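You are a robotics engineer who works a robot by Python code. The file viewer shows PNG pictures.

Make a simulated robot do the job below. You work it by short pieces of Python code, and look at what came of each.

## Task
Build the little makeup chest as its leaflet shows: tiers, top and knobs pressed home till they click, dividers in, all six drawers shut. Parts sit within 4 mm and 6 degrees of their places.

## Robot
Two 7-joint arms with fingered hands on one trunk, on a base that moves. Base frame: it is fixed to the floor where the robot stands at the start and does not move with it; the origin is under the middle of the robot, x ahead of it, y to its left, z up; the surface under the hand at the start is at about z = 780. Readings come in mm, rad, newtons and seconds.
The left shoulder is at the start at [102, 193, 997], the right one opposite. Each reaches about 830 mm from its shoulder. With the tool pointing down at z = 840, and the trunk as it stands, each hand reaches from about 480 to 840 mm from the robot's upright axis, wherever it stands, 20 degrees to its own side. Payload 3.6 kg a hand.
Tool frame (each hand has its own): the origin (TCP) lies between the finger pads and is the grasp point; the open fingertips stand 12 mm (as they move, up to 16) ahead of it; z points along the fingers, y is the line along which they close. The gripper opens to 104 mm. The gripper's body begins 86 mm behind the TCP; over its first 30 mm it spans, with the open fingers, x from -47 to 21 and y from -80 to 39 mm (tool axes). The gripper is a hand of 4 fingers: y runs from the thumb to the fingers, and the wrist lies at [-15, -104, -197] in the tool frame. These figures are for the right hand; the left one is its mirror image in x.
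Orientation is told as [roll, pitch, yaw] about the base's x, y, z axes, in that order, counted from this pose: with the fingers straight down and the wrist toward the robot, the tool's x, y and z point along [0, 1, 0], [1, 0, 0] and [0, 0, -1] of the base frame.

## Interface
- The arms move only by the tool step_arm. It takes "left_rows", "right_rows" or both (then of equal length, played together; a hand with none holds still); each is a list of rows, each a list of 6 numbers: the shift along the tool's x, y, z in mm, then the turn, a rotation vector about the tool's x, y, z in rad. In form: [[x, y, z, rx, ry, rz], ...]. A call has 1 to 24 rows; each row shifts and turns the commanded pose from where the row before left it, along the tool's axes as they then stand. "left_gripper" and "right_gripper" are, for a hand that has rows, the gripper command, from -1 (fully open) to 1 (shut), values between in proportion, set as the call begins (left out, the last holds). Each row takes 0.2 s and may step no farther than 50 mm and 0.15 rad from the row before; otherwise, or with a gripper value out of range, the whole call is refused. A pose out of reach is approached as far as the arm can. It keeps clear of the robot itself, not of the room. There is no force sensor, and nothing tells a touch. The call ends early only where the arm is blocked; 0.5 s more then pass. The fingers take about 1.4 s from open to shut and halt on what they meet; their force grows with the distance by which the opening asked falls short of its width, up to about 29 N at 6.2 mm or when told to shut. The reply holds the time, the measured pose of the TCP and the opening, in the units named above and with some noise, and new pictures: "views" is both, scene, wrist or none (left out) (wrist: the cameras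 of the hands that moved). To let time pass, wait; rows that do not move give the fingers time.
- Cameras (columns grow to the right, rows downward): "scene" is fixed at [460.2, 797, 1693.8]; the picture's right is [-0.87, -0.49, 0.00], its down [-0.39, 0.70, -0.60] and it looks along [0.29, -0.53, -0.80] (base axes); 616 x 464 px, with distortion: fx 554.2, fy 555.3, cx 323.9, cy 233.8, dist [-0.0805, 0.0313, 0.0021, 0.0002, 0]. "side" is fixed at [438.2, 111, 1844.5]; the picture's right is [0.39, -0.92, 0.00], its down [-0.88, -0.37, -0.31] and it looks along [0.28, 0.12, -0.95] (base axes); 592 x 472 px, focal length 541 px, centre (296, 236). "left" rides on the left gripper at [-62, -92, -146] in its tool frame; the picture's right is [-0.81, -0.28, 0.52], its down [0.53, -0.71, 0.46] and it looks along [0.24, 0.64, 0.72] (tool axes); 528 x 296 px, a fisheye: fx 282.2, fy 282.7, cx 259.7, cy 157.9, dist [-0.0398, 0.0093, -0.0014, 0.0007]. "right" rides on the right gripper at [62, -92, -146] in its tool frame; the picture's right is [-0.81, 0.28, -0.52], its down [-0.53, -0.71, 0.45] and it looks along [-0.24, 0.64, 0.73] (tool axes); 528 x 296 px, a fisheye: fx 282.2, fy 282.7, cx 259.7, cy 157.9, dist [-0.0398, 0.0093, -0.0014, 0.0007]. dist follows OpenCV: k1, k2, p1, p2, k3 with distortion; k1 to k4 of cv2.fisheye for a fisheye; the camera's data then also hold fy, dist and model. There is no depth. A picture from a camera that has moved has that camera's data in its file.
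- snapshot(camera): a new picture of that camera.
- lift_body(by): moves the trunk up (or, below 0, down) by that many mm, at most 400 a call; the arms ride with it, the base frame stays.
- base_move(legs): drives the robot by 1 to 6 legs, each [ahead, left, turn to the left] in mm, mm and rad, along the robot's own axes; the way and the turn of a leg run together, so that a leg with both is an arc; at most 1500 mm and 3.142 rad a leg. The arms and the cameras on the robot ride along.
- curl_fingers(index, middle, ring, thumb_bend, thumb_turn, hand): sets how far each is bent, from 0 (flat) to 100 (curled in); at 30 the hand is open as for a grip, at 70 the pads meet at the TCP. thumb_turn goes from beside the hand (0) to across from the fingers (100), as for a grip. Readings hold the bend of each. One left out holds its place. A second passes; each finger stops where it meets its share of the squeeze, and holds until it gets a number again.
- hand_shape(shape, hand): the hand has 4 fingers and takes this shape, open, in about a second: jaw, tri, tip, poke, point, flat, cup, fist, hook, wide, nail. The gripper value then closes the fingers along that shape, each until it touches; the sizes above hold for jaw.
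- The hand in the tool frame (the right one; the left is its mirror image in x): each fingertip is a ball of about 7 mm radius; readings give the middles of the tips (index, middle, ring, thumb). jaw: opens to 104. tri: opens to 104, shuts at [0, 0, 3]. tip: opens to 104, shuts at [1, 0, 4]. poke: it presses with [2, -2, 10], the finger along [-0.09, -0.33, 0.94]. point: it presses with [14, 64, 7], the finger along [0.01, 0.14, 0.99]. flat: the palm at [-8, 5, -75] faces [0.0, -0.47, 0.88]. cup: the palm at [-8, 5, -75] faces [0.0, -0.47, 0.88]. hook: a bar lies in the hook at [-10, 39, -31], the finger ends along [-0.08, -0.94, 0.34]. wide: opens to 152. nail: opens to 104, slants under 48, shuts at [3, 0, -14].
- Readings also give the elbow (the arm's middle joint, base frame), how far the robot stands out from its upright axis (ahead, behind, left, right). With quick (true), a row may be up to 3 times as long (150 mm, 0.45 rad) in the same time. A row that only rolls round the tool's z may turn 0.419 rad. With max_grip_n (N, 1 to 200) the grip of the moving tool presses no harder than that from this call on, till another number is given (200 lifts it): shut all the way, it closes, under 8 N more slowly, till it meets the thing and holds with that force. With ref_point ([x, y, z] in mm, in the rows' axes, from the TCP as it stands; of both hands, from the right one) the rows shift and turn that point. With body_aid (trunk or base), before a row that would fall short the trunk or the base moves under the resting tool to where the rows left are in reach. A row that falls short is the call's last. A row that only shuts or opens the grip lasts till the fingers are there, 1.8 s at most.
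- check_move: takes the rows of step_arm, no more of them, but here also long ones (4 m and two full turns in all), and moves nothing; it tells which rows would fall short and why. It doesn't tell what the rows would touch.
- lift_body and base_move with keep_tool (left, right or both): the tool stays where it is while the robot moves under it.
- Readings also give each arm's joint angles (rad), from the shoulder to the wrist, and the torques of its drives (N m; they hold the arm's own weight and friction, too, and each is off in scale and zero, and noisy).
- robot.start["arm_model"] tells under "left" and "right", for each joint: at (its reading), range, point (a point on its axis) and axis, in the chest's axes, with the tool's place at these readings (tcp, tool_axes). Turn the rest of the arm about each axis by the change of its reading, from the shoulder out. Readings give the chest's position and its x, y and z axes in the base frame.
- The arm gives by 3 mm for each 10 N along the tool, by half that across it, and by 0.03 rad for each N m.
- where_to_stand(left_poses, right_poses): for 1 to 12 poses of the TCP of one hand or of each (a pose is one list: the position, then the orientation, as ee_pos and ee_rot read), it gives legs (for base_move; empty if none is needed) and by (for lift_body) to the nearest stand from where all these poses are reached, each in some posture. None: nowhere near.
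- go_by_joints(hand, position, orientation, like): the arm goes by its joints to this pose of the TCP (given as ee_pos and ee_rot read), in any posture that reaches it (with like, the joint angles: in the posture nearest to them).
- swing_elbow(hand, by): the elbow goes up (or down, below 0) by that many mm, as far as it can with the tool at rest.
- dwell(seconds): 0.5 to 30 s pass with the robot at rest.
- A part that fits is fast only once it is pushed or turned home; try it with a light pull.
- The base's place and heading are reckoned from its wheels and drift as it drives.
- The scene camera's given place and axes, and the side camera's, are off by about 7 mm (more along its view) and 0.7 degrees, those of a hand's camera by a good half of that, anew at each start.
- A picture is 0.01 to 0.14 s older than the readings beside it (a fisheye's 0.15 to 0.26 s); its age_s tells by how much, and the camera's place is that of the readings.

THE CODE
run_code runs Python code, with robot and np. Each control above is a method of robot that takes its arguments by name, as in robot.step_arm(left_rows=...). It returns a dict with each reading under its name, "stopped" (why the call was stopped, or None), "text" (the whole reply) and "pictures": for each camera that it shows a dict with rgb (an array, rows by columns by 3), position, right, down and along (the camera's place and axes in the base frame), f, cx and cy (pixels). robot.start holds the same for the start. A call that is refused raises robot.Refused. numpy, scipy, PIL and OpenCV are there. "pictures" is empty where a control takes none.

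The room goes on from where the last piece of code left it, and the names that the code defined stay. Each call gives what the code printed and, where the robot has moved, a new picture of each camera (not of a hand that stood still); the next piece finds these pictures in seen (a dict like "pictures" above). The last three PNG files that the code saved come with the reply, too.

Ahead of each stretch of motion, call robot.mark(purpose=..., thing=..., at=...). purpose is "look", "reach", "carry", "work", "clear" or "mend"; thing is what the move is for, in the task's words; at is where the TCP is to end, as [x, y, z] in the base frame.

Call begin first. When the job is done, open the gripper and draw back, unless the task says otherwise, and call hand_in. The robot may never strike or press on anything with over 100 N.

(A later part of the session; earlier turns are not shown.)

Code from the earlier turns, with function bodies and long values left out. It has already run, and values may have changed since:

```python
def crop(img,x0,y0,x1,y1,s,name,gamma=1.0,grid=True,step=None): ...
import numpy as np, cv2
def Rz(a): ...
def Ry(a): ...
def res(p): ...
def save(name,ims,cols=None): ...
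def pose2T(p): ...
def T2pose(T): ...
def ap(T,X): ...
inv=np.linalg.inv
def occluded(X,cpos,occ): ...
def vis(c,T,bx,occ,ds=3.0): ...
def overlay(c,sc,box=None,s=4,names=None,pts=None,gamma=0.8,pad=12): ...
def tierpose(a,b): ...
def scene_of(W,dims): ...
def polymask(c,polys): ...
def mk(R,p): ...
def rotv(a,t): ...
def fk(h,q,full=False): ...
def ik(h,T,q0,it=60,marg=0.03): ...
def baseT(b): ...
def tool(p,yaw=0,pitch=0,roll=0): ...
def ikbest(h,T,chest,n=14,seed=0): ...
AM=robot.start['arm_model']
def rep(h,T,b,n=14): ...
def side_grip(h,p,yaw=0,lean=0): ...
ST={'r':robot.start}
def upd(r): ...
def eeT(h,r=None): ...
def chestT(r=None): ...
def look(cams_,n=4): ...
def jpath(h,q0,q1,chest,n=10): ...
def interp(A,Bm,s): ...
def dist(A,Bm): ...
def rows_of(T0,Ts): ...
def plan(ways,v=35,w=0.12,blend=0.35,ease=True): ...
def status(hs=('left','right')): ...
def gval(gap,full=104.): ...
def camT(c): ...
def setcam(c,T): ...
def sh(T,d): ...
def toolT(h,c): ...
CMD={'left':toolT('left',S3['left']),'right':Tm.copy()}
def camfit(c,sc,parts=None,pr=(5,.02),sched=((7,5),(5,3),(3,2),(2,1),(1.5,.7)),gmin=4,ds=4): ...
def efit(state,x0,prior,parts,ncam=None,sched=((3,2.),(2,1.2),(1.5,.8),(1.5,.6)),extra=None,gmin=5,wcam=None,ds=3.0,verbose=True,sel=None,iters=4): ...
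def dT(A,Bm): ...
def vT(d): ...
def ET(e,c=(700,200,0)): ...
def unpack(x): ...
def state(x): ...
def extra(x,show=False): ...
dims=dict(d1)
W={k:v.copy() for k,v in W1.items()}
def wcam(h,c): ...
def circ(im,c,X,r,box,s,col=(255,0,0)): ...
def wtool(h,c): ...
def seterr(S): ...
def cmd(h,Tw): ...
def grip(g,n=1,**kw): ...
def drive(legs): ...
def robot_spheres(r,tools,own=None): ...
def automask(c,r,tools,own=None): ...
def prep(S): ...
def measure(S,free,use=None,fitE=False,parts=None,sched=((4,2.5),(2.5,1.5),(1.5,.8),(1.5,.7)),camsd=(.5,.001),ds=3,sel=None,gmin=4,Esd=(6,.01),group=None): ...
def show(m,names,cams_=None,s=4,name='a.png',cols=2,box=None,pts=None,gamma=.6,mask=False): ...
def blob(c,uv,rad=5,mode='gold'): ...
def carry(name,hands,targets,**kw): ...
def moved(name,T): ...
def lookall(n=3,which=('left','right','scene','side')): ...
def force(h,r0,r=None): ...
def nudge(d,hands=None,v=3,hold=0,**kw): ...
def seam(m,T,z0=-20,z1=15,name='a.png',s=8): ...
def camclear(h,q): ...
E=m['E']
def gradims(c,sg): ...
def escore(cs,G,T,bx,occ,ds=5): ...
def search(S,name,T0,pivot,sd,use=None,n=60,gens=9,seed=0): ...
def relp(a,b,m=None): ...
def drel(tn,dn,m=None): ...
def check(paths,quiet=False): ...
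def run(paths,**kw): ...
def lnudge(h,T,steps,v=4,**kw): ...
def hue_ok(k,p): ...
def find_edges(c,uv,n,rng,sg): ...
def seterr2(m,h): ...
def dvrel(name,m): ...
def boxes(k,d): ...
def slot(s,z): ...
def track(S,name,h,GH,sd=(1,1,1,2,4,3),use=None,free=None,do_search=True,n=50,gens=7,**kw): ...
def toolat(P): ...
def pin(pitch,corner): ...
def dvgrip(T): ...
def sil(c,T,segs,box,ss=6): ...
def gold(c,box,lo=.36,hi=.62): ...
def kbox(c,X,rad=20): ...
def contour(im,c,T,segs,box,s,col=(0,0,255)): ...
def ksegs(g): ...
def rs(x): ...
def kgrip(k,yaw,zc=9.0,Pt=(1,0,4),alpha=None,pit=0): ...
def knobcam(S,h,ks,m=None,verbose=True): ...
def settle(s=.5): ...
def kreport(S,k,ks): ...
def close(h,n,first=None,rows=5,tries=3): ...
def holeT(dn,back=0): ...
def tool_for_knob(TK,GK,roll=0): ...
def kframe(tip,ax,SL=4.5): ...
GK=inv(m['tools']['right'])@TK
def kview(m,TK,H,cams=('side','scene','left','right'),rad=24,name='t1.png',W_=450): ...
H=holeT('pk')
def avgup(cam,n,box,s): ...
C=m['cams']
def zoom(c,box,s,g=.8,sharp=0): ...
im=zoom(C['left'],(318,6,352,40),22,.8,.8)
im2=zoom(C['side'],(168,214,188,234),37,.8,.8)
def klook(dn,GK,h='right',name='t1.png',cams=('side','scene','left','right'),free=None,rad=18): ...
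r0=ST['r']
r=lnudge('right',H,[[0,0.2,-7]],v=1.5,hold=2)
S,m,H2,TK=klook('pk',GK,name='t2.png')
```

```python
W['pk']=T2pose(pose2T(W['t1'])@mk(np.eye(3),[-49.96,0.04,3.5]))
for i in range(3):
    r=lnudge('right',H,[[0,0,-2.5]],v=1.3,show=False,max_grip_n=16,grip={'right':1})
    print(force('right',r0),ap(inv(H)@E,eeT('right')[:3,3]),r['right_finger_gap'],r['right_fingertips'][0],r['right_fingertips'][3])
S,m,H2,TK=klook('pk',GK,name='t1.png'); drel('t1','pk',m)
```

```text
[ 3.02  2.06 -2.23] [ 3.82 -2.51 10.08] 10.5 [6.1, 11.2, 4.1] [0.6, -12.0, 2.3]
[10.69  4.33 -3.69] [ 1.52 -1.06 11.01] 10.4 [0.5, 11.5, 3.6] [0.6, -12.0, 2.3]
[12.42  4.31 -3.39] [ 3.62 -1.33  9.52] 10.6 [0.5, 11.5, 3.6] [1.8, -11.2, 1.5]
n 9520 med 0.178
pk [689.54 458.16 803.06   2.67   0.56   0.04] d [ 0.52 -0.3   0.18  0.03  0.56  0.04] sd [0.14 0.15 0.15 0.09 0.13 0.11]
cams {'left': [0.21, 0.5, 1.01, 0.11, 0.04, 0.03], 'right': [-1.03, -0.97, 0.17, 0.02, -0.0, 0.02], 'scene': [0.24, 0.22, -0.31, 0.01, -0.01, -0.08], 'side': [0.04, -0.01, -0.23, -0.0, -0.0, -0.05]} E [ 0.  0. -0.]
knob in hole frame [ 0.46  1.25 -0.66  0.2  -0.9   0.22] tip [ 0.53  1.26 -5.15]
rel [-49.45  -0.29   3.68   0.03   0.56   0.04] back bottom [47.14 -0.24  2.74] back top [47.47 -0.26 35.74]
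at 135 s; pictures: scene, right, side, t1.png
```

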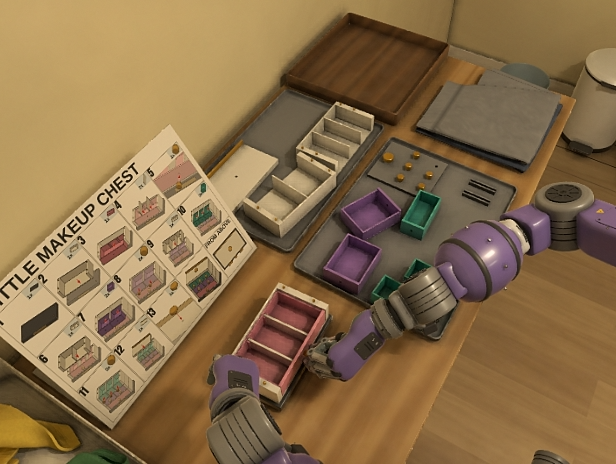

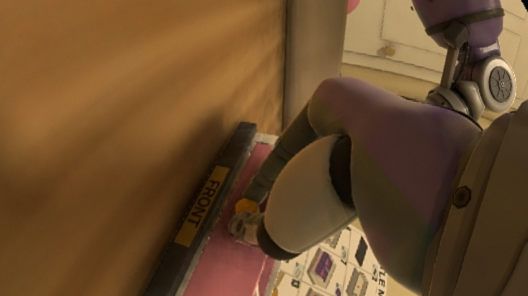

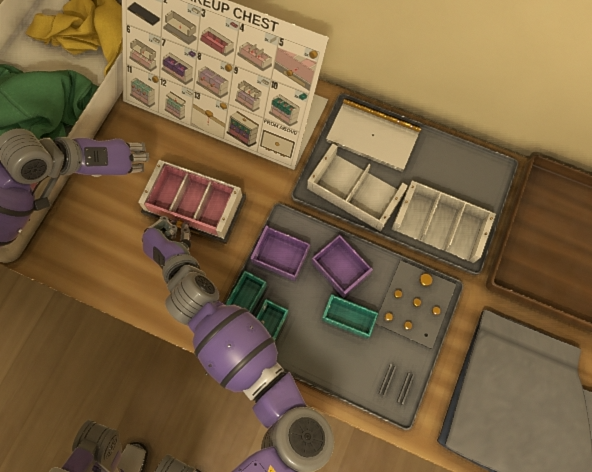

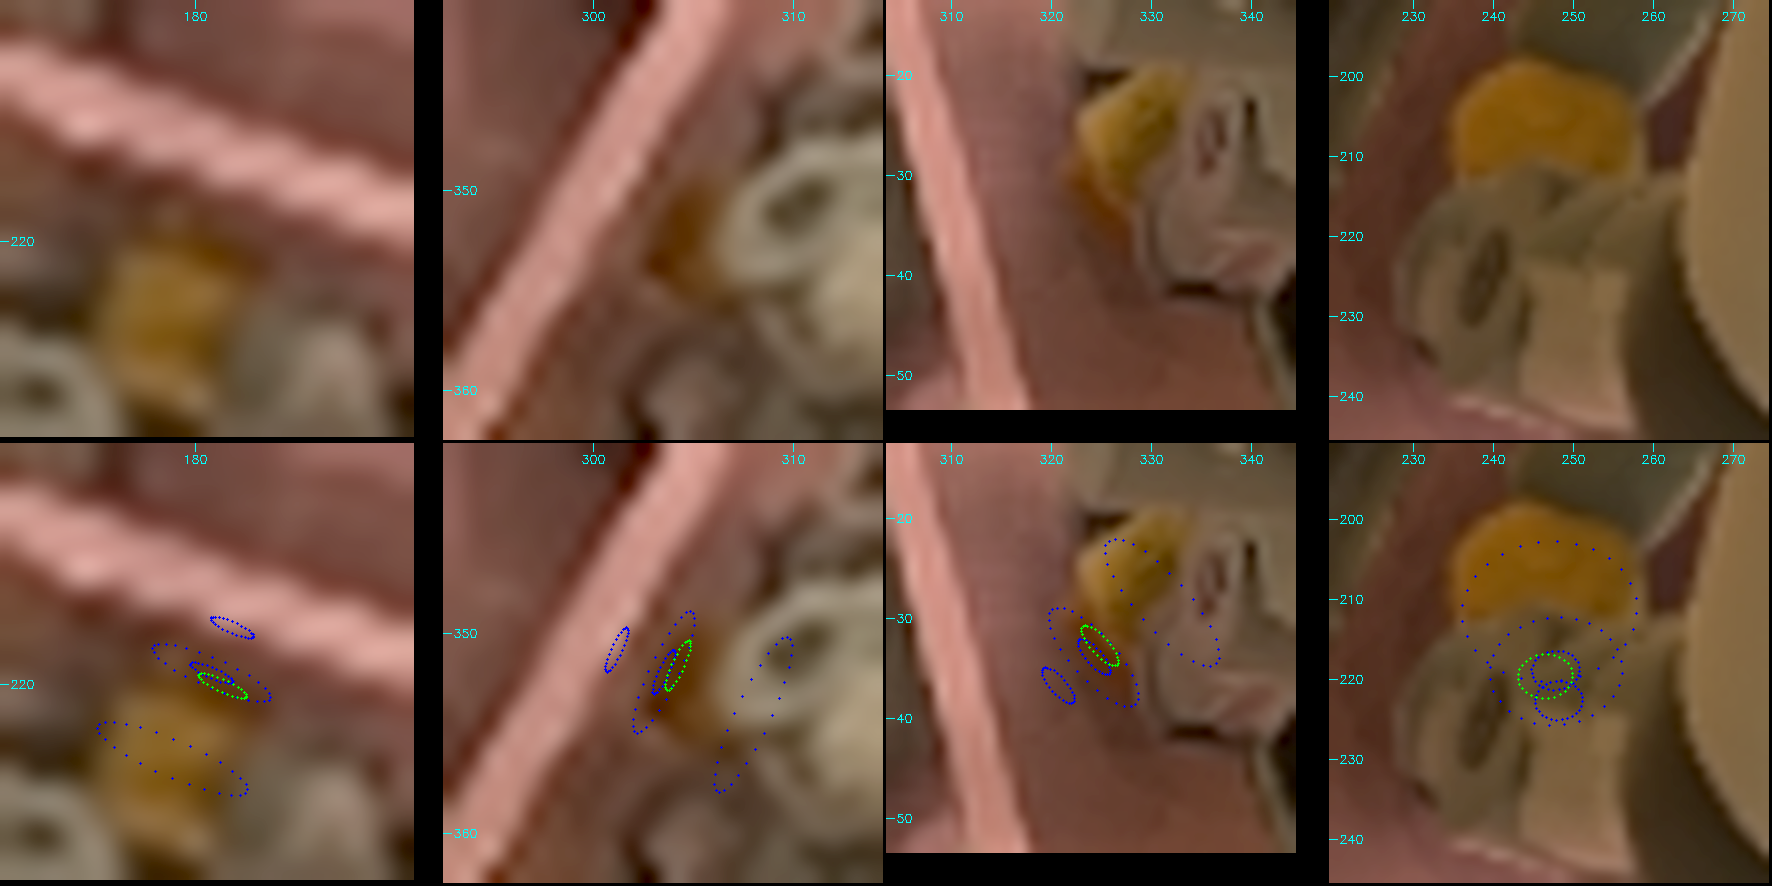

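```python
robot.mark(purpose='work',thing='light pull on the knob to check that it holds',at=list(sh(CMD['right'],[-14,0,0])[:3,3]))
r=lnudge('right',H,[[0.3,-.5,7],[0.3,-.5,14]],v=2.5,hold=2)
print(force('right',r0))
S=lookall(6); T=search(S,'pk',pose2T(W['pk'])@mk(np.eye(3),[-4,0,0]),W['pk'][:3],(3,.3,.2,.1,.1,.3),n=20,gens=4); W['pk']=T2pose(T)
S,m,H2,TK=klook('pk',GK,name='t2.png'); drel('t1','pk',m)
```

```text
t136.4 right pos [668.5 459.3 824.2] err [-1.13  0.86 -0.56] [-0.05 -0.3   0.18] gap 10.6 q [1.58, 0.57, -1.32, 1.8, 0.61, -0.59, -0.62] elb [392.1, 77.8, 951.7]
[ 0.12  0.2  -0.84]
search [-3.91  0.52  0.55  0.18 -0.43  0.32] 2177.0
n 9479 med 0.171
pk [680.7  457.61 802.97   3.77   0.2   -0.03] d [-0.4  -0.99 -0.44  0.8   0.63 -0.21] sd [0.12 0.15 0.14 0.08 0.1  0.1 ]
cams {'left': [1.26, 0.06, 1.24, 0.02, -0.0, -0.09], 'right': [-0.19, -0.35, -0.0, -0.01, 0.02, 0.02], 'scene': [0.28, 0.24, -0.26, 0.01, -0.01, -0.08], 'side': [0.01, -0.01, -0.17, -0.01, -0.0, -0.06]} E [-0. -0.  0.]
knob in hole frame [ 0.4   1.3  -0.06  0.07 -0.72 -0.95] tip [ 0.46  1.23 -4.56]
rel [-58.31  -0.43   3.59   1.13   0.2   -0.03] back bottom [38.27  1.47  3.24] back top [38.39  1.49 36.24]
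at 136 s; pictures: scene, right, side, t2.png
```

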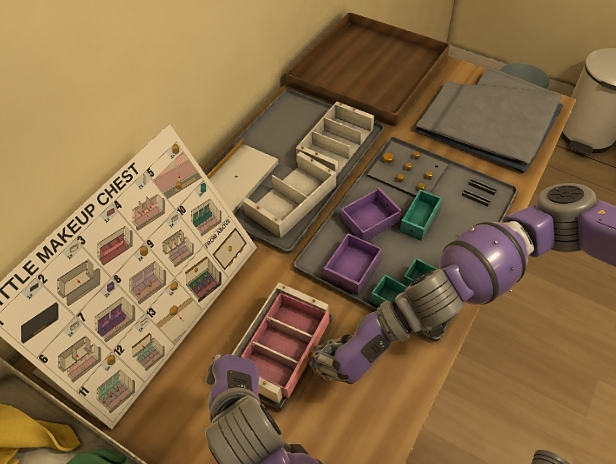

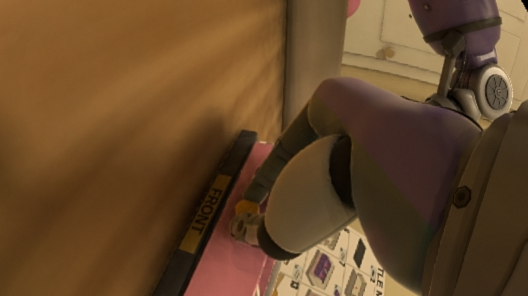

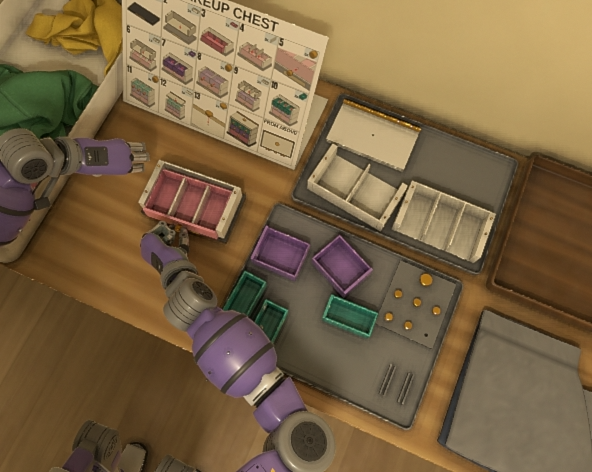

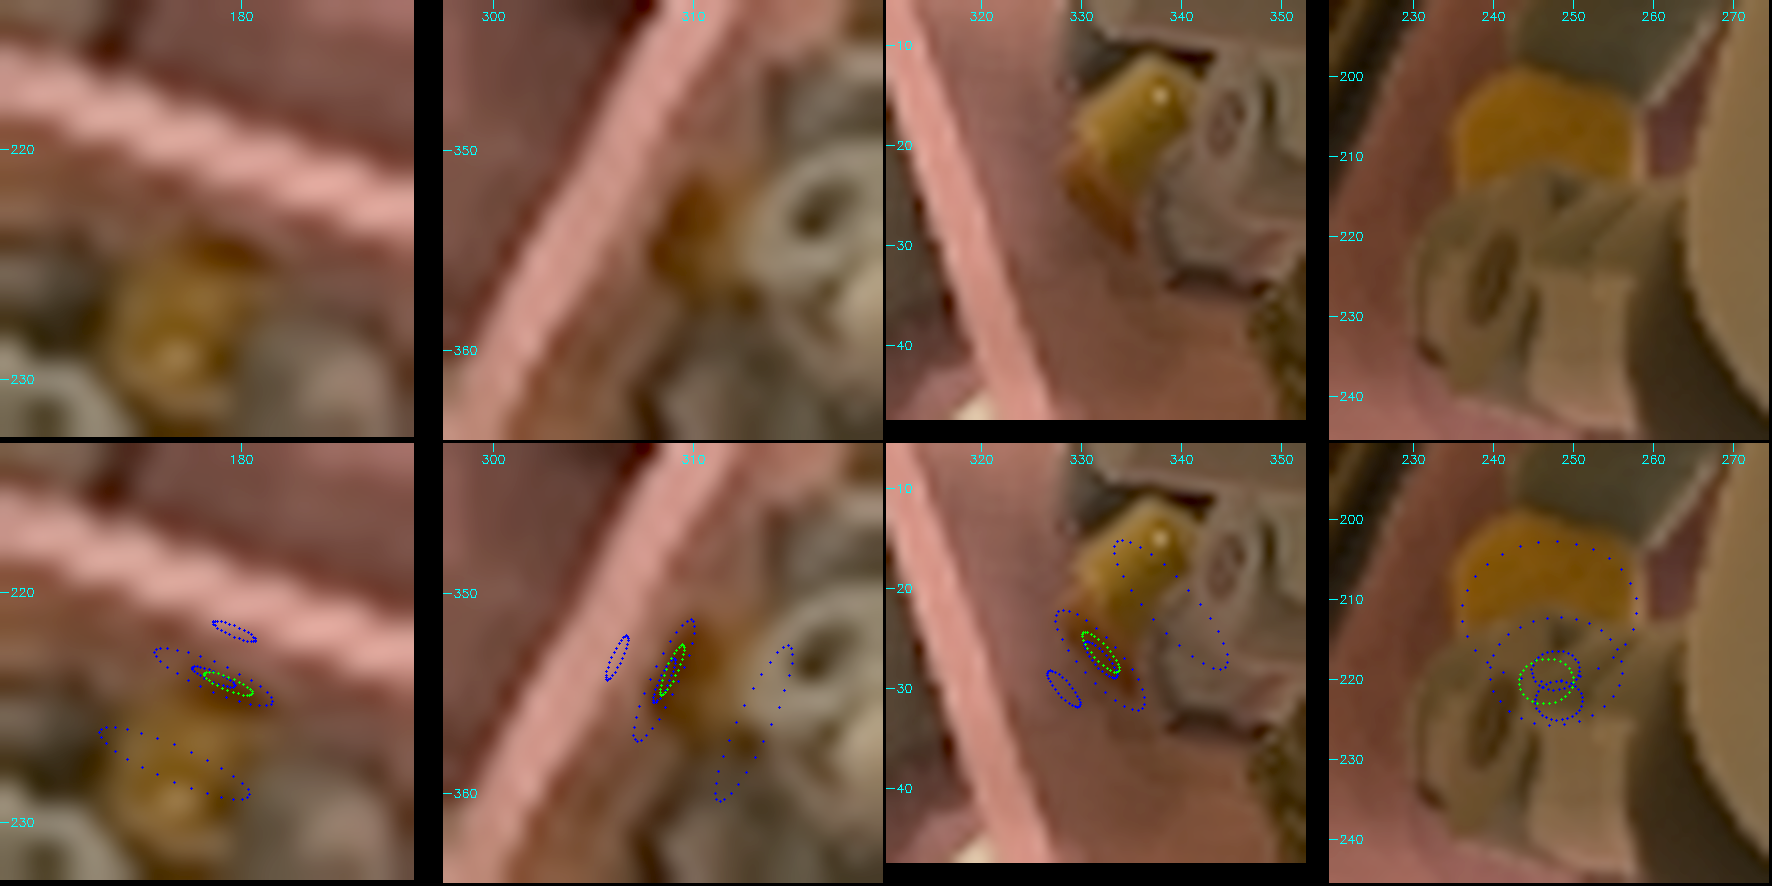

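```python
robot.mark(purpose='work',thing='shut the pink drawer by its knob',at=list(sh(CMD['right'],[10,0,0])[:3,3]))
r=lnudge('right',H,[[-.3,0,-9],[-.6,0,-15.5]],v=3,hold=1); print(force('right',r0))
r=lnudge('right',H,[[0,0,5.5]],v=3); print(force('right',r0))
W['pk']=T2pose(pose2T(W['t1'])@mk(np.eye(3),[-49.8,0.0,3.5]))
S,m,H2,TK=klook('pk',GK,name='t1.png'); drel('t1','pk',m)
print(ST['r']['text'])
```

```text
t138.2 right pos [681.3 460.4 824.7] err [-3.81  1.22  0.54] [-0.08 -0.07  0.23] gap 10.6 q [1.61, 0.55, -1.34, 1.75, 0.65, -0.56, -0.65] elb [403.6, 85.2, 960.0]
[10.68  3.28 -2.91]
t138.9 right pos [681.9 459.9 823.8] err [ 2.28  0.98 -0.36] [-0.16 -0.31  0.29] gap 10.2 q [1.6, 0.56, -1.33, 1.76, 0.65, -0.56, -0.64] elb [398.3, 84.6, 956.4]
[ 1.48 -0.7  -2.98]
n 9472 med 0.194
pk [691.35 458.04 802.65   2.42   0.63  -0.15] d [ 2.17 -0.39 -0.23 -0.22  0.63 -0.15] sd [0.15 0.18 0.15 0.12 0.15 0.14]
cams {'left': [2.02, -0.99, 1.58, 0.03, -0.01, -0.21], 'right': [-0.68, -1.0, -0.29, 0.04, -0.04, -0.02], 'scene': [0.08, 0.06, -0.25, 0.0, -0.0, -0.04], 'side': [0.04, -0.01, -0.13, -0.0, -0.0, -0.05]} E [-0. -0.  0.]
knob in hole frame [ 0.45  1.51  1.19 -0.05 -1.1   0.52] tip [ 0.54  1.55 -3.31]
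rel [-47.65  -0.49   3.27  -0.22   0.63  -0.15] back bottom [48.94 -0.86  2.21] back top [49.3  -0.78 35.21]
t: 138.9
left_ee_pos: [743.3, 605.9, 864.8]
left_ee_rot: [0.439, 0.0, -1.132]
left_finger_gap: 36.2
left_shape: jaw
left_bend: [56.0, 57.0, 57.0, 57.0, 100.0]
left_fingertips: [[-5.8, 24.1, 3.7], [11.5, 24.2, 3.9], [28.0, 24.5, -0.3], [0.8, -26.6, 2.9]]
left_joint angles: [1.422, 0.483, -0.438, 1.45, 0.923, -1.323, -0.89]
left_joint torques: [14.2, 3.0, 4.47, 3.78, 0.2, 0.75, 0.01]
left_elbow: [379.8, 747.1, 928.9]
right_ee_pos: [681.9, 459.9, 823.8]
right_ee_rot: [-0.961, 0.005, 1.699]
right_finger_gap: 10.2
right_shape: tip
right_bend: [66.0, 100.0, 100.0, 65.0, 100.0]
right_fingertips: [[0.5, 11.5, 3.6], [-8.8, -1.6, -59.5], [-24.9, -3.9, -65.7], [0.8, -12.2, 2.3]]
right_joint angles: [1.6, 0.559, -1.333, 1.756, 0.646, -0.559, -0.644]
right_joint torques: [13.2, 2.63, 7.07, 2.2, -0.18, 0.2, 0.11]
right_elbow: [398.3, 84.6, 956.4]
right joints allow a turn about the tool's z of: [1.396, -3.316]
trunk travel left (down, up): [-327.0, 209.0]
robot x, y, heading: [72.4, 418.8, 0.006]
stands out: [720.0, 279.0, 400.0, 402.0]
chest position: [136.7, 418.1, 1107.4]
chest axes: [[0.8402, 0.0027, -0.5422], [-0.0033, 1.0, -0.0002], [0.5422, 0.002, 0.8402]]
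at 139 s; pictures: scene, right, side, t1.png
```

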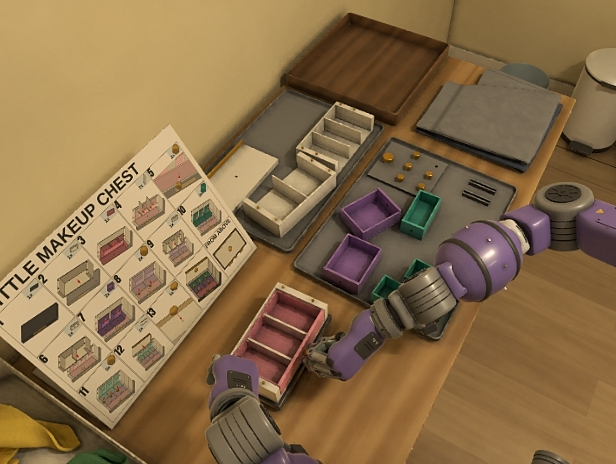

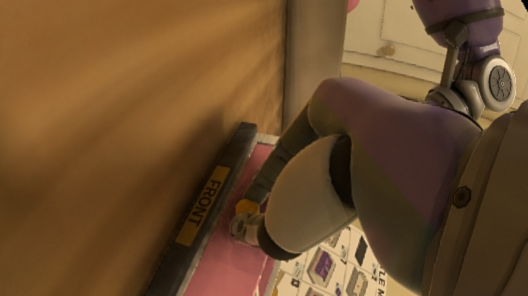

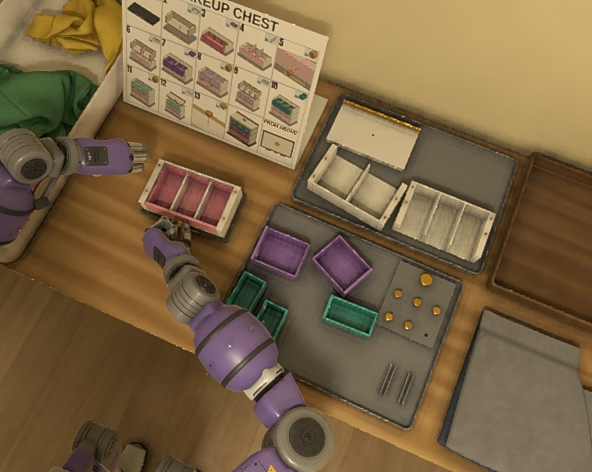

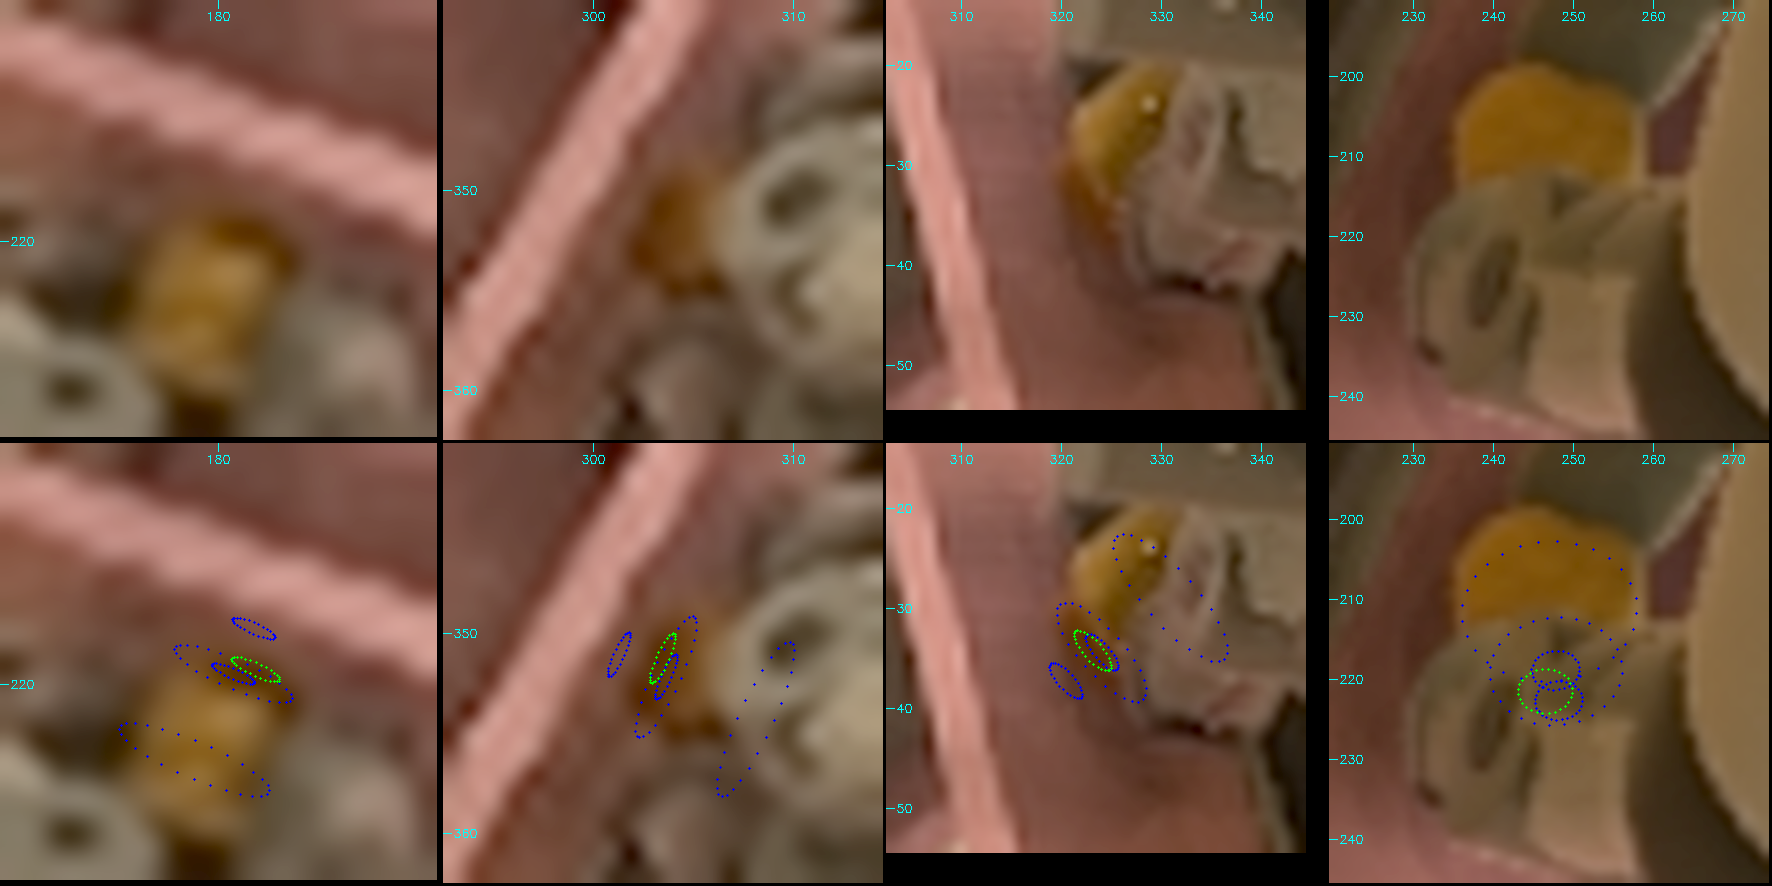

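```python
S=lookall(8)
m=measure(S,{'t1':[3,3,.01,2,.01,.01]},camsd=(1,.0015),group={'t1':['base','pk','dv1','dv2']})
def commit(m,names):
    for k in names: W[k]=m['W'][k]
commit(m,['t1','base','pk','dv1','dv2'])
m=measure(S,{'t1':[1,1,.01,1,.01,.01],'pk':[2,.5,.3,.3,.3,.3]},camsd=(1,.0015),group={'t1':['base'],'pk':['dv1','dv2']}); drel('t1','pk',m)
commit(m,['t1','base','pk','dv1','dv2'])
show(m,['base','t1','pk'],['side','scene','left'],s=3,name='a.png',cols=2)
```

```text
n 9684 med 0.186
t1 [741.82 460.3  799.38   2.38   0.     0.  ] d [ 2.9  -0.43  0.   -0.26  0.    0.  ] sd [0.11 0.11 0.01 0.06 0.01 0.01]
cams {'left': [0.53, -0.99, 1.44, -0.01, 0.01, -0.02], 'right': [-0.88, 1.15, 0.27, -0.03, -0.03, 0.03], 'scene': [0.06, 0.05, -0.19, 0.0, -0.0, -0.03], 'side': [0.07, -0.04, 0.15, 0.0, 0.0, -0.02]} E [ 0. -0.  0.]
n 9473 med 0.157
t1 [741.64 461.13 799.38   2.31   0.     0.  ] d [-0.18  0.84 -0.   -0.07  0.    0.  ] sd [0.12 0.12 0.01 0.07 0.01 0.01]
pk [692.04 457.53 803.31   2.26   0.31   0.04] d [-0.03 -0.7   0.43 -0.12  0.31  0.04] sd [0.16 0.14 0.13 0.1  0.13 0.11]
cams {'left': [0.6, -0.17, 1.0, 0.03, 0.03, -0.07], 'right': [-0.69, 0.73, 0.17, -0.03, -0.01, 0.02], 'scene': [0.09, -0.04, 0.02, 0.0, -0.0, -0.03], 'side': [0.08, -0.05, 0.04, 0.0, -0.0, -0.01]} E [ 0. -0.  0.]
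rel [-49.71  -1.6    3.93  -0.05   0.31   0.04] back bottom [46.89 -1.68  3.4 ] back top [47.07 -1.7  36.4 ]
at 139 s; pictures: a.png
```

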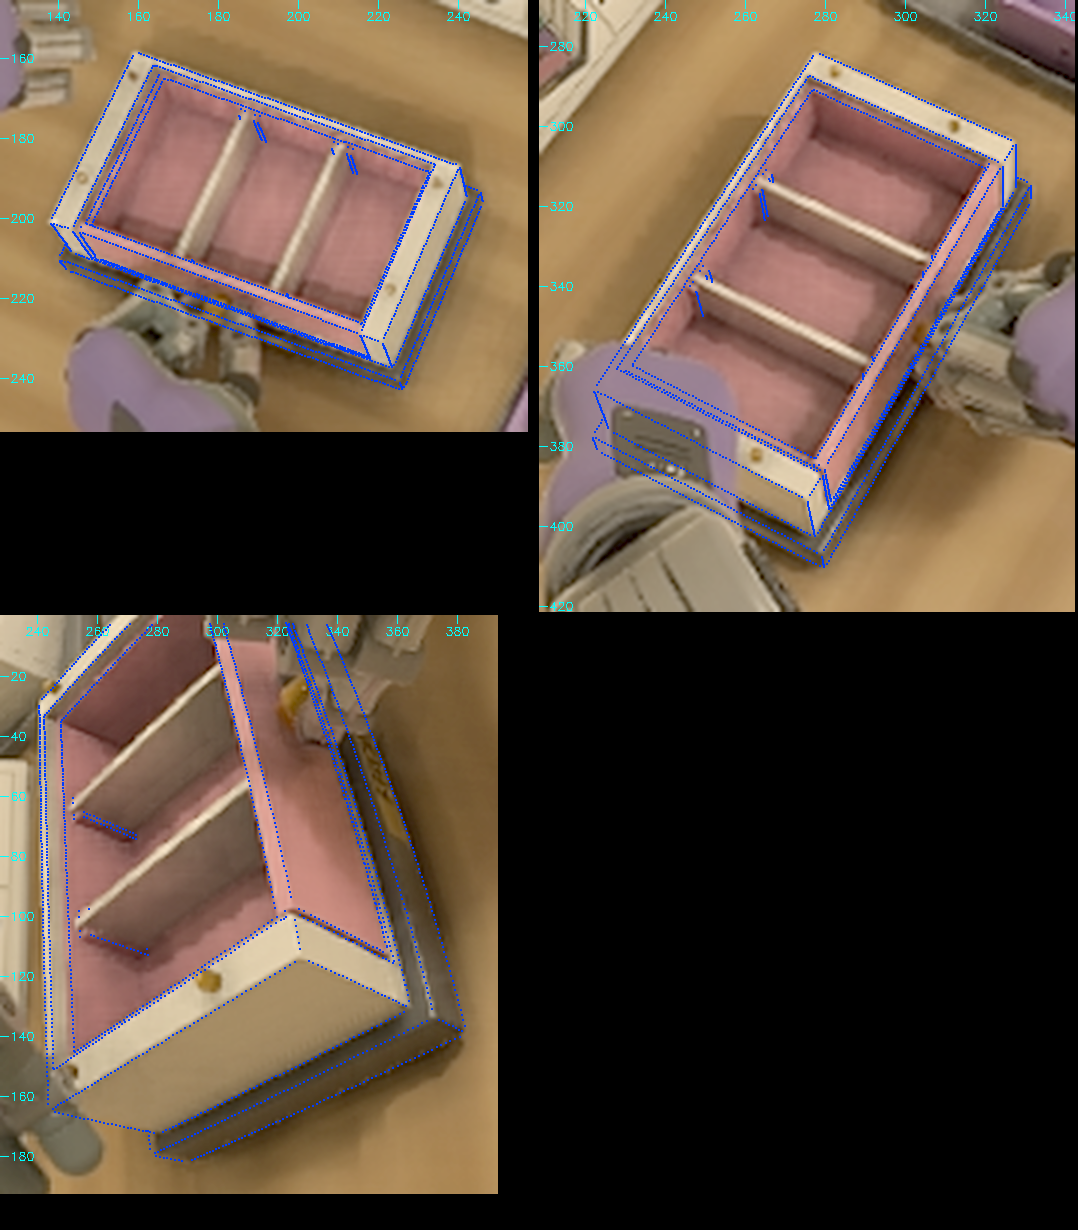

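```python
print(np.array(AM['right']['range']).T)
def chest_at(bx,by,head=0,lift=100):
    # chest pose for trunk lift (0 = start, 100 = now), linear model
    a=np.array([86,0,1009.]);b=np.array([64.5,0,1106.5]); p=a+(b-a)*lift/100
    p0=np.arcsin(-np.array(robot.start['chest axes'])[0][2]); p1=np.arcsin(.5422); pit=p0+(p1-p0)*lift/100
    return baseT([bx,by,head])@mk(Ry(pit),p)
print(robot.start['chest position'],robot.start['chest axes'])
def ikn(h,T,q0,qpref=None):
    return ik(h,T,q0)
Tt2=pose2T(W['t2']); Tgoal=pose2T(W['t1'])@mk(np.eye(3),[0,0,dims['tH']])
def leafd(P):
    P=np.atleast_2d(P); n=np.array([-(1044-783),0,1048-900.]); n/=np.linalg.norm(n); d=(P-[900,0,783])@n; dy=np.maximum(297-P[:,1],0)
    u=np.array([148,0,261.]);L=np.linalg.norm(u);u/=L; du=np.maximum((P-[900,0,783])@u-L,0)
    return np.sqrt(d**2+dy**2+du**2)
for lean in(0,-10,-20,-25):
  G=side_grip('right',[0,-44,29],0,lean)
  Tp=Tt2@G; Tq=Tgoal@G
  print('lean',lean,'cam-leaflet',leafd(ap(Tp,[62,-92,-146]))-24,'wrist',leafd(ap(Tp,[-15,-104,-197]))-60)
  for bx,by in((200,419),(240,419),(280,419),(240,330)):
    for lift in (100,):
        ch=chest_at(bx,by,0,lift); o=[]
        for T in(Tp,Tq):
            b=[x for x in ikbest('right',T,ch,10) if x[1][4]>-1.5 and x[1][5]<0]
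            o.append((round(b[0][0],2),b[0][1].round(2).tolist(),b[0][2].round().tolist(),np.round(camclear('right',b[0][1])[0])) if b else None)
        print(' ',bx,by,lift,*o,sep=' | ')
```

```text
[[-1.15 -0.4  -2.57  0.03 -2.86 -2.01 -3.  ]
 [ 2.97  2.57  2.57  2.51  2.86  2.01  3.  ]]
[85.9, 0.7, 1009.7] [[0.7872, 0.0, -0.6166], [0.0, 1.0, 0.0], [0.6166, 0.0, 0.7872]]
lean 0 cam-leaflet [-5.5] wrist [41.78]
  | 200 | 419 | 100 | None | (np.float64(0.04), [1.41, -0.05, -0.22, 1.44, 0.85, -1.97, -0.95], [531.0, 248.0, 907.0], np.int64(30))
  | 240 | 419 | 100 | (np.float64(0.18), [1.91, -0.23, 0.75, 0.27, -1.41, -1.66, 1.76], [626.0, 277.0, 1043.0], np.int64(54)) | (np.float64(0.05), [1.33, 0.04, -0.32, 1.65, 0.99, -1.96, -0.79], [556.0, 222.0, 888.0], np.int64(40))
  | 280 | 419 | 100 | (np.float64(0.04), [1.59, -0.36, 0.45, 0.92, -1.25, -1.8, 1.46], [627.0, 325.0, 963.0], np.int64(66)) | (np.float64(0.54), [2.43, 0.59, -2.03, 1.84, 2.16, -0.68, -0.71], [628.0, 74.0, 1160.0], np.int64(92))
  | 240 | 330 | 100 | None | (np.float64(0.64), [2.33, 0.3, -1.92, 1.52, 2.17, -0.74, -0.68], [624.0, 70.0, 1142.0], np.int64(92))
lean -10 cam-leaflet [16.19] wrist [68.18]
  | 200 | 419 | 100 | None | (np.float64(0.05), [1.51, -0.0, -0.3, 1.23, 1.01, -1.96, -0.87], [549.0, 236.0, 934.0], np.int64(34))
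  | 240 | 419 | 100 | (np.float64(0.06), [1.61, -0.34, 0.43, 0.84, -1.22, -1.66, 1.62], [592.0, 320.0, 968.0], np.int64(53)) | (np.float64(0.05), [1.42, 0.08, -0.39, 1.47, 1.14, -1.95, -0.71], [573.0, 213.0, 910.0], np.int64(44))
  | 280 | 419 | 100 | (np.float64(0.05), [1.42, -0.35, 0.26, 1.17, -1.13, -1.78, 1.5], [602.0, 326.0, 922.0], np.int64(63)) | None
  | 240 | 330 | 100 | (np.float64(0.04), [1.69, -0.36, 0.15, 0.58, -0.97, -1.78, 1.89], [598.0, 243.0, 994.0], np.int64(60)) | (np.float64(0.05), [1.43, -0.21, -0.31, 1.33, 0.84, -1.96, -0.76], [568.0, 212.0, 917.0], np.int64(43))
lean -20 cam-leaflet [40.64] wrist [90.44]
  | 200 | 419 | 100 | (np.float64(0.08), [1.65, -0.33, 0.45, 0.72, -1.24, -1.49, 1.8], [558.0, 314.0, 977.0], np.int64(39)) | None
  | 240 | 419 | 100 | (np.float64(0.06), [1.44, -0.34, 0.26, 1.09, -1.12, -1.62, 1.66], [566.0, 324.0, 925.0], np.int64(49)) | None
  | 280 | 419 | 100 | (np.float64(0.05), [1.29, -0.35, 0.16, 1.35, -1.09, -1.7, 1.57], [576.0, 329.0, 892.0], np.int64(56)) | (np.float64(0.03), [1.4, 0.13, -0.45, 1.5, 1.31, -1.98, -0.54], [608.0, 200.0, 905.0], np.int64(54))
  | 240 | 330 | 100 | (np.float64(0.05), [1.49, -0.35, -0.02, 0.91, -0.94, -1.77, 1.91], [572.0, 245.0, 941.0], np.int64(60)) | (np.float64(0.06), [1.52, -0.2, -0.33, 1.12, 0.97, -1.95, -0.71], [584.0, 208.0, 941.0], np.int64(46))
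lean -25 cam-leaflet [52.43] wrist [99.79]
  | 200 | 419 | 100 | (np.float64(0.06), [1.56, -0.34, 0.37, 0.87, -1.2, -1.46, 1.8], [544.0, 321.0, 953.0], np.int64(36)) | None
  | 240 | 419 | 100 | (np.float64(0.06), [1.37, -0.34, 0.2, 1.19, -1.1, -1.58, 1.7], [553.0, 325.0, 909.0], np.int64(45)) | None
  | 280 | 419 | 100 | (np.float64(0.05), [1.22, -0.35, 0.12, 1.43, -1.08, -1.65, 1.61], [563.0, 329.0, 879.0], np.int64(52)) | None
  | 240 | 330 | 100 | (np.float64(0.06), [1.42, -0.34, -0.08, 1.01, -0.94, -1.74, 1.94], [560.0, 245.0, 923.0], np.int64(58)) | (np.float64(0.04), [1.56, -0.21, -0.3, 0.99, 0.98, -1.97, -0.71], [590.0, 212.0, 953.0], np.int64(45))
at 139 s; pictures: none, as the robot has not moved
```

```python
def chk(h,Ts,T0=None,verbose=True):
    t=robot.check_move(**{h+'_rows':rows_of(CMD[h] if T0 is None else T0,Ts)})['text']
    ok='every row is in reach' in t
    if verbose: print('OK' if ok else t[:600])
    return ok
def arc(A,Bm,n,yawvia=None):
    "A->B, turning about the vertical the way given by the total yaw (deg)"
    if yawvia is None: return [interp(A,Bm,s) for s in np.linspace(0,1,n+1)[1:]]
    B0=mk(Rz(-np.radians(yawvia))@Bm[:3,:3],Bm[:3,3]); o=[]
    for s in np.linspace(0,1,n+1)[1:]:
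        T=interp(A,B0,s); o.append(mk(Rz(np.radians(yawvia*s))@T[:3,:3],T[:3,3]))
    return o
Tn=m['tools']['right']
for lean in(-10,-15,-20):
  G=side_grip('right',[0,-44,29],0,lean); Tp=Tt2@G; Tq=Tgoal@G
  for d1,d2 in((150,40),(170,40),(190,40),(170,80),(190,120),(190,190)):
    a=sh(Tn,[-40,0,15]); b=sh(Tp,[-d1,0,55])
    Ts=[a]+arc(a,sh(b,[0,0,20]),6,-196)+[b,sh(Tp,[-d1,0,0]),sh(Tp,[-d1-10,0,50]),sh(Tp,[-d1-60,0,100])]+arc(sh(Tp,[-d1-60,0,100]),sh(Tq,[-d2,0,35]),6,192)+[sh(Tq,[-d2,0,0]),sh(Tq,[-d2,0,-12])]
    print(lean,d1,d2,end=' '); chk('right',[cmd('right',T) for T in Ts])
```

```text
-10 150 40 right hand would fall short: row 17, 18, 19 (row 17: the arm is stretched; short by 4.0 mm and 0.07 rad; the last pose is in reach with the trunk moved by -50.0 mm; with body_aid the robot looks for a place from which the rows are in reach)
right fingertips at the last pose, as now bent (base frame): [[704.0, 431.0, 855.0], [726.0, 419.0, 915.0], [743.0, 417.0, 920.0], [706.0, 408.0, 857.0]]
-10 170 40 right hand would fall short: row 17, 18, 19 (row 17: the arm is stretched; short by 4.0 mm and 0.07 rad; the last pose is in reach with the trunk moved by -50.0 mm; with body_aid the robot looks for a place from which the rows are in reach)
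right fingertips at the last pose, as now bent (base frame): [[704.0, 431.0, 855.0], [725.0, 419.0, 916.0], [742.0, 417.0, 920.0], [706.0, 408.0, 857.0]]
-10 190 40 right hand would fall short: row 17, 18, 19 (row 17: the arm is stretched; short by 4.0 mm and 0.07 rad; the last pose is in reach with the trunk moved by -50.0 mm; with body_aid the robot looks for a place from which the rows are in reach)
right fingertips at the last pose, as now bent (base frame): [[704.0, 431.0, 855.0], [725.0, 419.0, 916.0], [742.0, 417.0, 920.0], [706.0, 408.0, 857.0]]
-10 170 80 OK
-10 190 120 OK
-10 190 190 OK
-15 150 40 right hand would fall short: row 17, 18, 19 (row 17: the arm is stretched; short by 13.0 mm and 0.209 rad; the last pose is in reach with the trunk moved by -150.0 mm; with body_aid the robot looks for a place from which the rows are in reach)
right fingertips at the last pose, as now bent (base frame): [[704.0, 431.0, 855.0], [730.0, 419.0, 913.0], [748.0, 417.0, 916.0], [706.0, 408.0, 857.0]]
-15 170 40 right hand would fall short: row 17, 18, 19 (row 17: the arm is stretched; short by 13.0 mm and 0.192 rad; the last pose is in reach with the trunk moved by -150.0 mm; with body_aid the robot looks for a place from which the rows are in reach)
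right fingertips at the last pose, as now bent (base frame): [[704.0, 431.0, 855.0], [730.0, 419.0, 914.0], [748.0, 417.0, 916.0], [706.0, 408.0, 857.0]]
-15 190 40 right hand would fall short: row 17, 18, 19 (row 17: the arm is stretched; short by 12.0 mm and 0.192 rad; the last pose is in reach with the trunk moved by -150.0 mm; with body_aid the robot looks for a place from which the rows are in reach)
right fingertips at the last pose, as now bent (base frame): [[704.0, 431.0, 855.0], [730.0, 419.0, 914.0], [748.0, 417.0, 916.0], [706.0, 408.0, 857.0]]
-15 170 80 OK
-15 190 120 OK
-15 190 190 OK
-20 150 40 right hand would fall short: row 17, 18, 19 (row 17: the arm is stretched; short by 21.0 mm and 0.297 rad; no clear posture reaches the last pose from here; it does with the base 100.0 mm ahead and 0.0 to the left; it does with the tool turned by [0.017, -0.524, 0.0] rad about the base axes; with body_aid the robot looks for a place from which the rows are in reach)
right fingertips at the last pose, as now bent (base frame): [[704.0, 431.0, 855.0], [735.0, 419.0, 911.0], [753.0, 417.0, 912.0], [706.0, 408.0, 857.0]]
-20 170 40 right hand would fall short: row 17, 18, 19 (row 17: the arm is stretched; short by 19.0 mm and 0.279 rad; no clear posture reaches the last pose from here; it does with the base 100.0 mm ahead and 0.0 to the left; it does with the tool turned by [0.017, -0.524, 0.0] rad about the base axes; with body_aid the robot looks for a place from which the rows are in reach)
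right fingertips at the last pose, as now bent (base frame): [[704.0, 431.0, 855.0], [735.0, 420.0, 911.0], [753.0, 418.0, 912.0], [706.0, 408.0, 857.0]]
-20 190 40 right hand would fall short: row 17, 18, 19 (row 17: the arm is stretched; short by 19.0 mm and 0.279 rad; no clear posture reaches the last pose from here; it does with the base 100.0 mm ahead and 0.0 to the left; it does with the tool turned by [0.017, -0.524, 0.0] rad about the base axes; with body_aid the robot looks for a place from which the rows are in reach)
right fingertips at the last pose, as now bent (base frame): [[704.0, 431.0, 855.0], [735.0, 419.0, 911.0], [753.0, 417.0, 912.0], [706.0, 408.0, 857.0]]
-20 170 80 right hand would fall short: row 18, 19 (row 18: the arm is stretched; short by 24.0 mm and 0.0 rad; the last pose is in reach with the trunk moved by -50.0 mm; with body_aid the robot looks for a place from which the rows are in reach)
right fingertips at the last pose, as now bent (base frame): [[664.0, 431.0, 855.0], [695.0, 419.0, 911.0], [713.0, 417.0, 912.0], [666.0, 408.0, 857.0]]
-20 190 120 OK
-20 190 190 OK
at 139 s; pictures: scene, side
```

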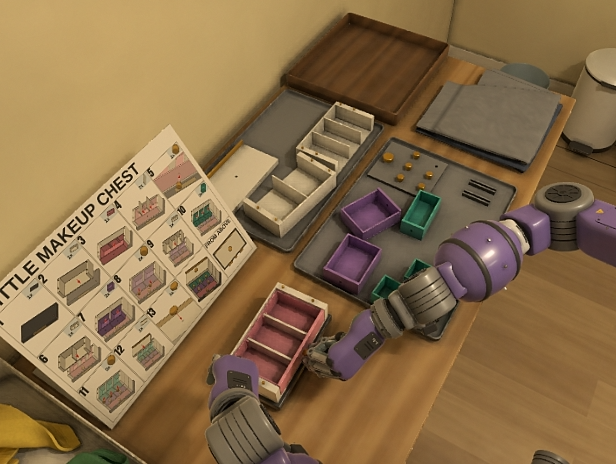

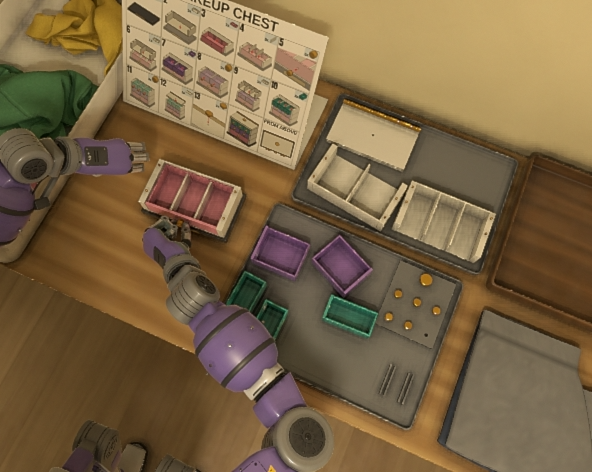

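```python
H=holeT('pk')
robot.mark(purpose='clear',thing='small knob on the pink drawer',at=list(sh(CMD['right'],[-40,0,40])[:3,3]))
r=grip({'right':gval(30)},n=3,max_grip_n=200)
assert r['right_finger_gap']>24
r=run(plan({'right':[sh(CMD['right'],[-22,-1,8]),sh(CMD['right'],[-45,-12,45])]},v=20),hold=1)
S=lookall(8); m=measure(S,{'t1':[1,1,.01,1,.01,.01],'pk':[2,.5,.3,.3,.3,.3]},camsd=(1,.0015),group={'t1':['base'],'pk':['dv1','dv2']}); drel('t1','pk',m)
commit(m,['t1','base','pk','dv1','dv2']); H=holeT('pk')
kview(m,H,H,name='t2.png',rad=18)
```

```text
t140.8 right pos [678.5 460.3 823.9] err [-1.12  1.38 -0.26] [-0.1  -0.31  0.18] gap 30.8 q [1.6, 0.56, -1.33, 1.76, 0.64, -0.56, -0.64] elb [392.9, 85.7, 955.6]
t142.1 right pos [633.5 446.3 867.5] err [-1.12 -0.62 -1.66] [-0.1  -0.31  0.29] gap 30.3 q [1.62, 0.66, -1.29, 2.02, 0.61, -0.72, -0.53] elb [385.9, 56.3, 968.6]
n 10479 med 0.167
t1 [741.63 461.04 799.38   2.34   0.     0.  ] d [-0.02 -0.09 -0.    0.03 -0.    0.  ] sd [0.11 0.12 0.01 0.06 0.01 0.01]
pk [691.63 457.44 803.62   2.29   0.51  -0.1 ] d [-0.4  -0.09  0.31  0.03  0.2  -0.14] sd [0.14 0.13 0.12 0.09 0.1  0.1 ]
cams {'left': [0.55, 0.04, 1.14, 0.03, 0.04, -0.09], 'right': [-0.73, 0.29, 0.15, 0.02, -0.04, 0.03], 'scene': [0.11, -0.04, 0.06, 0.0, -0.0, -0.03], 'side': [0.07, -0.04, 0.09, 0.0, 0.0, -0.01]} E [ 0. -0.  0.]
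rel [-50.1   -1.56   4.24  -0.04   0.51  -0.1 ] back bottom [46.5  -1.63  3.37] back top [46.79 -1.57 36.37]
at 142 s; pictures: scene, right, side, t2.png
```

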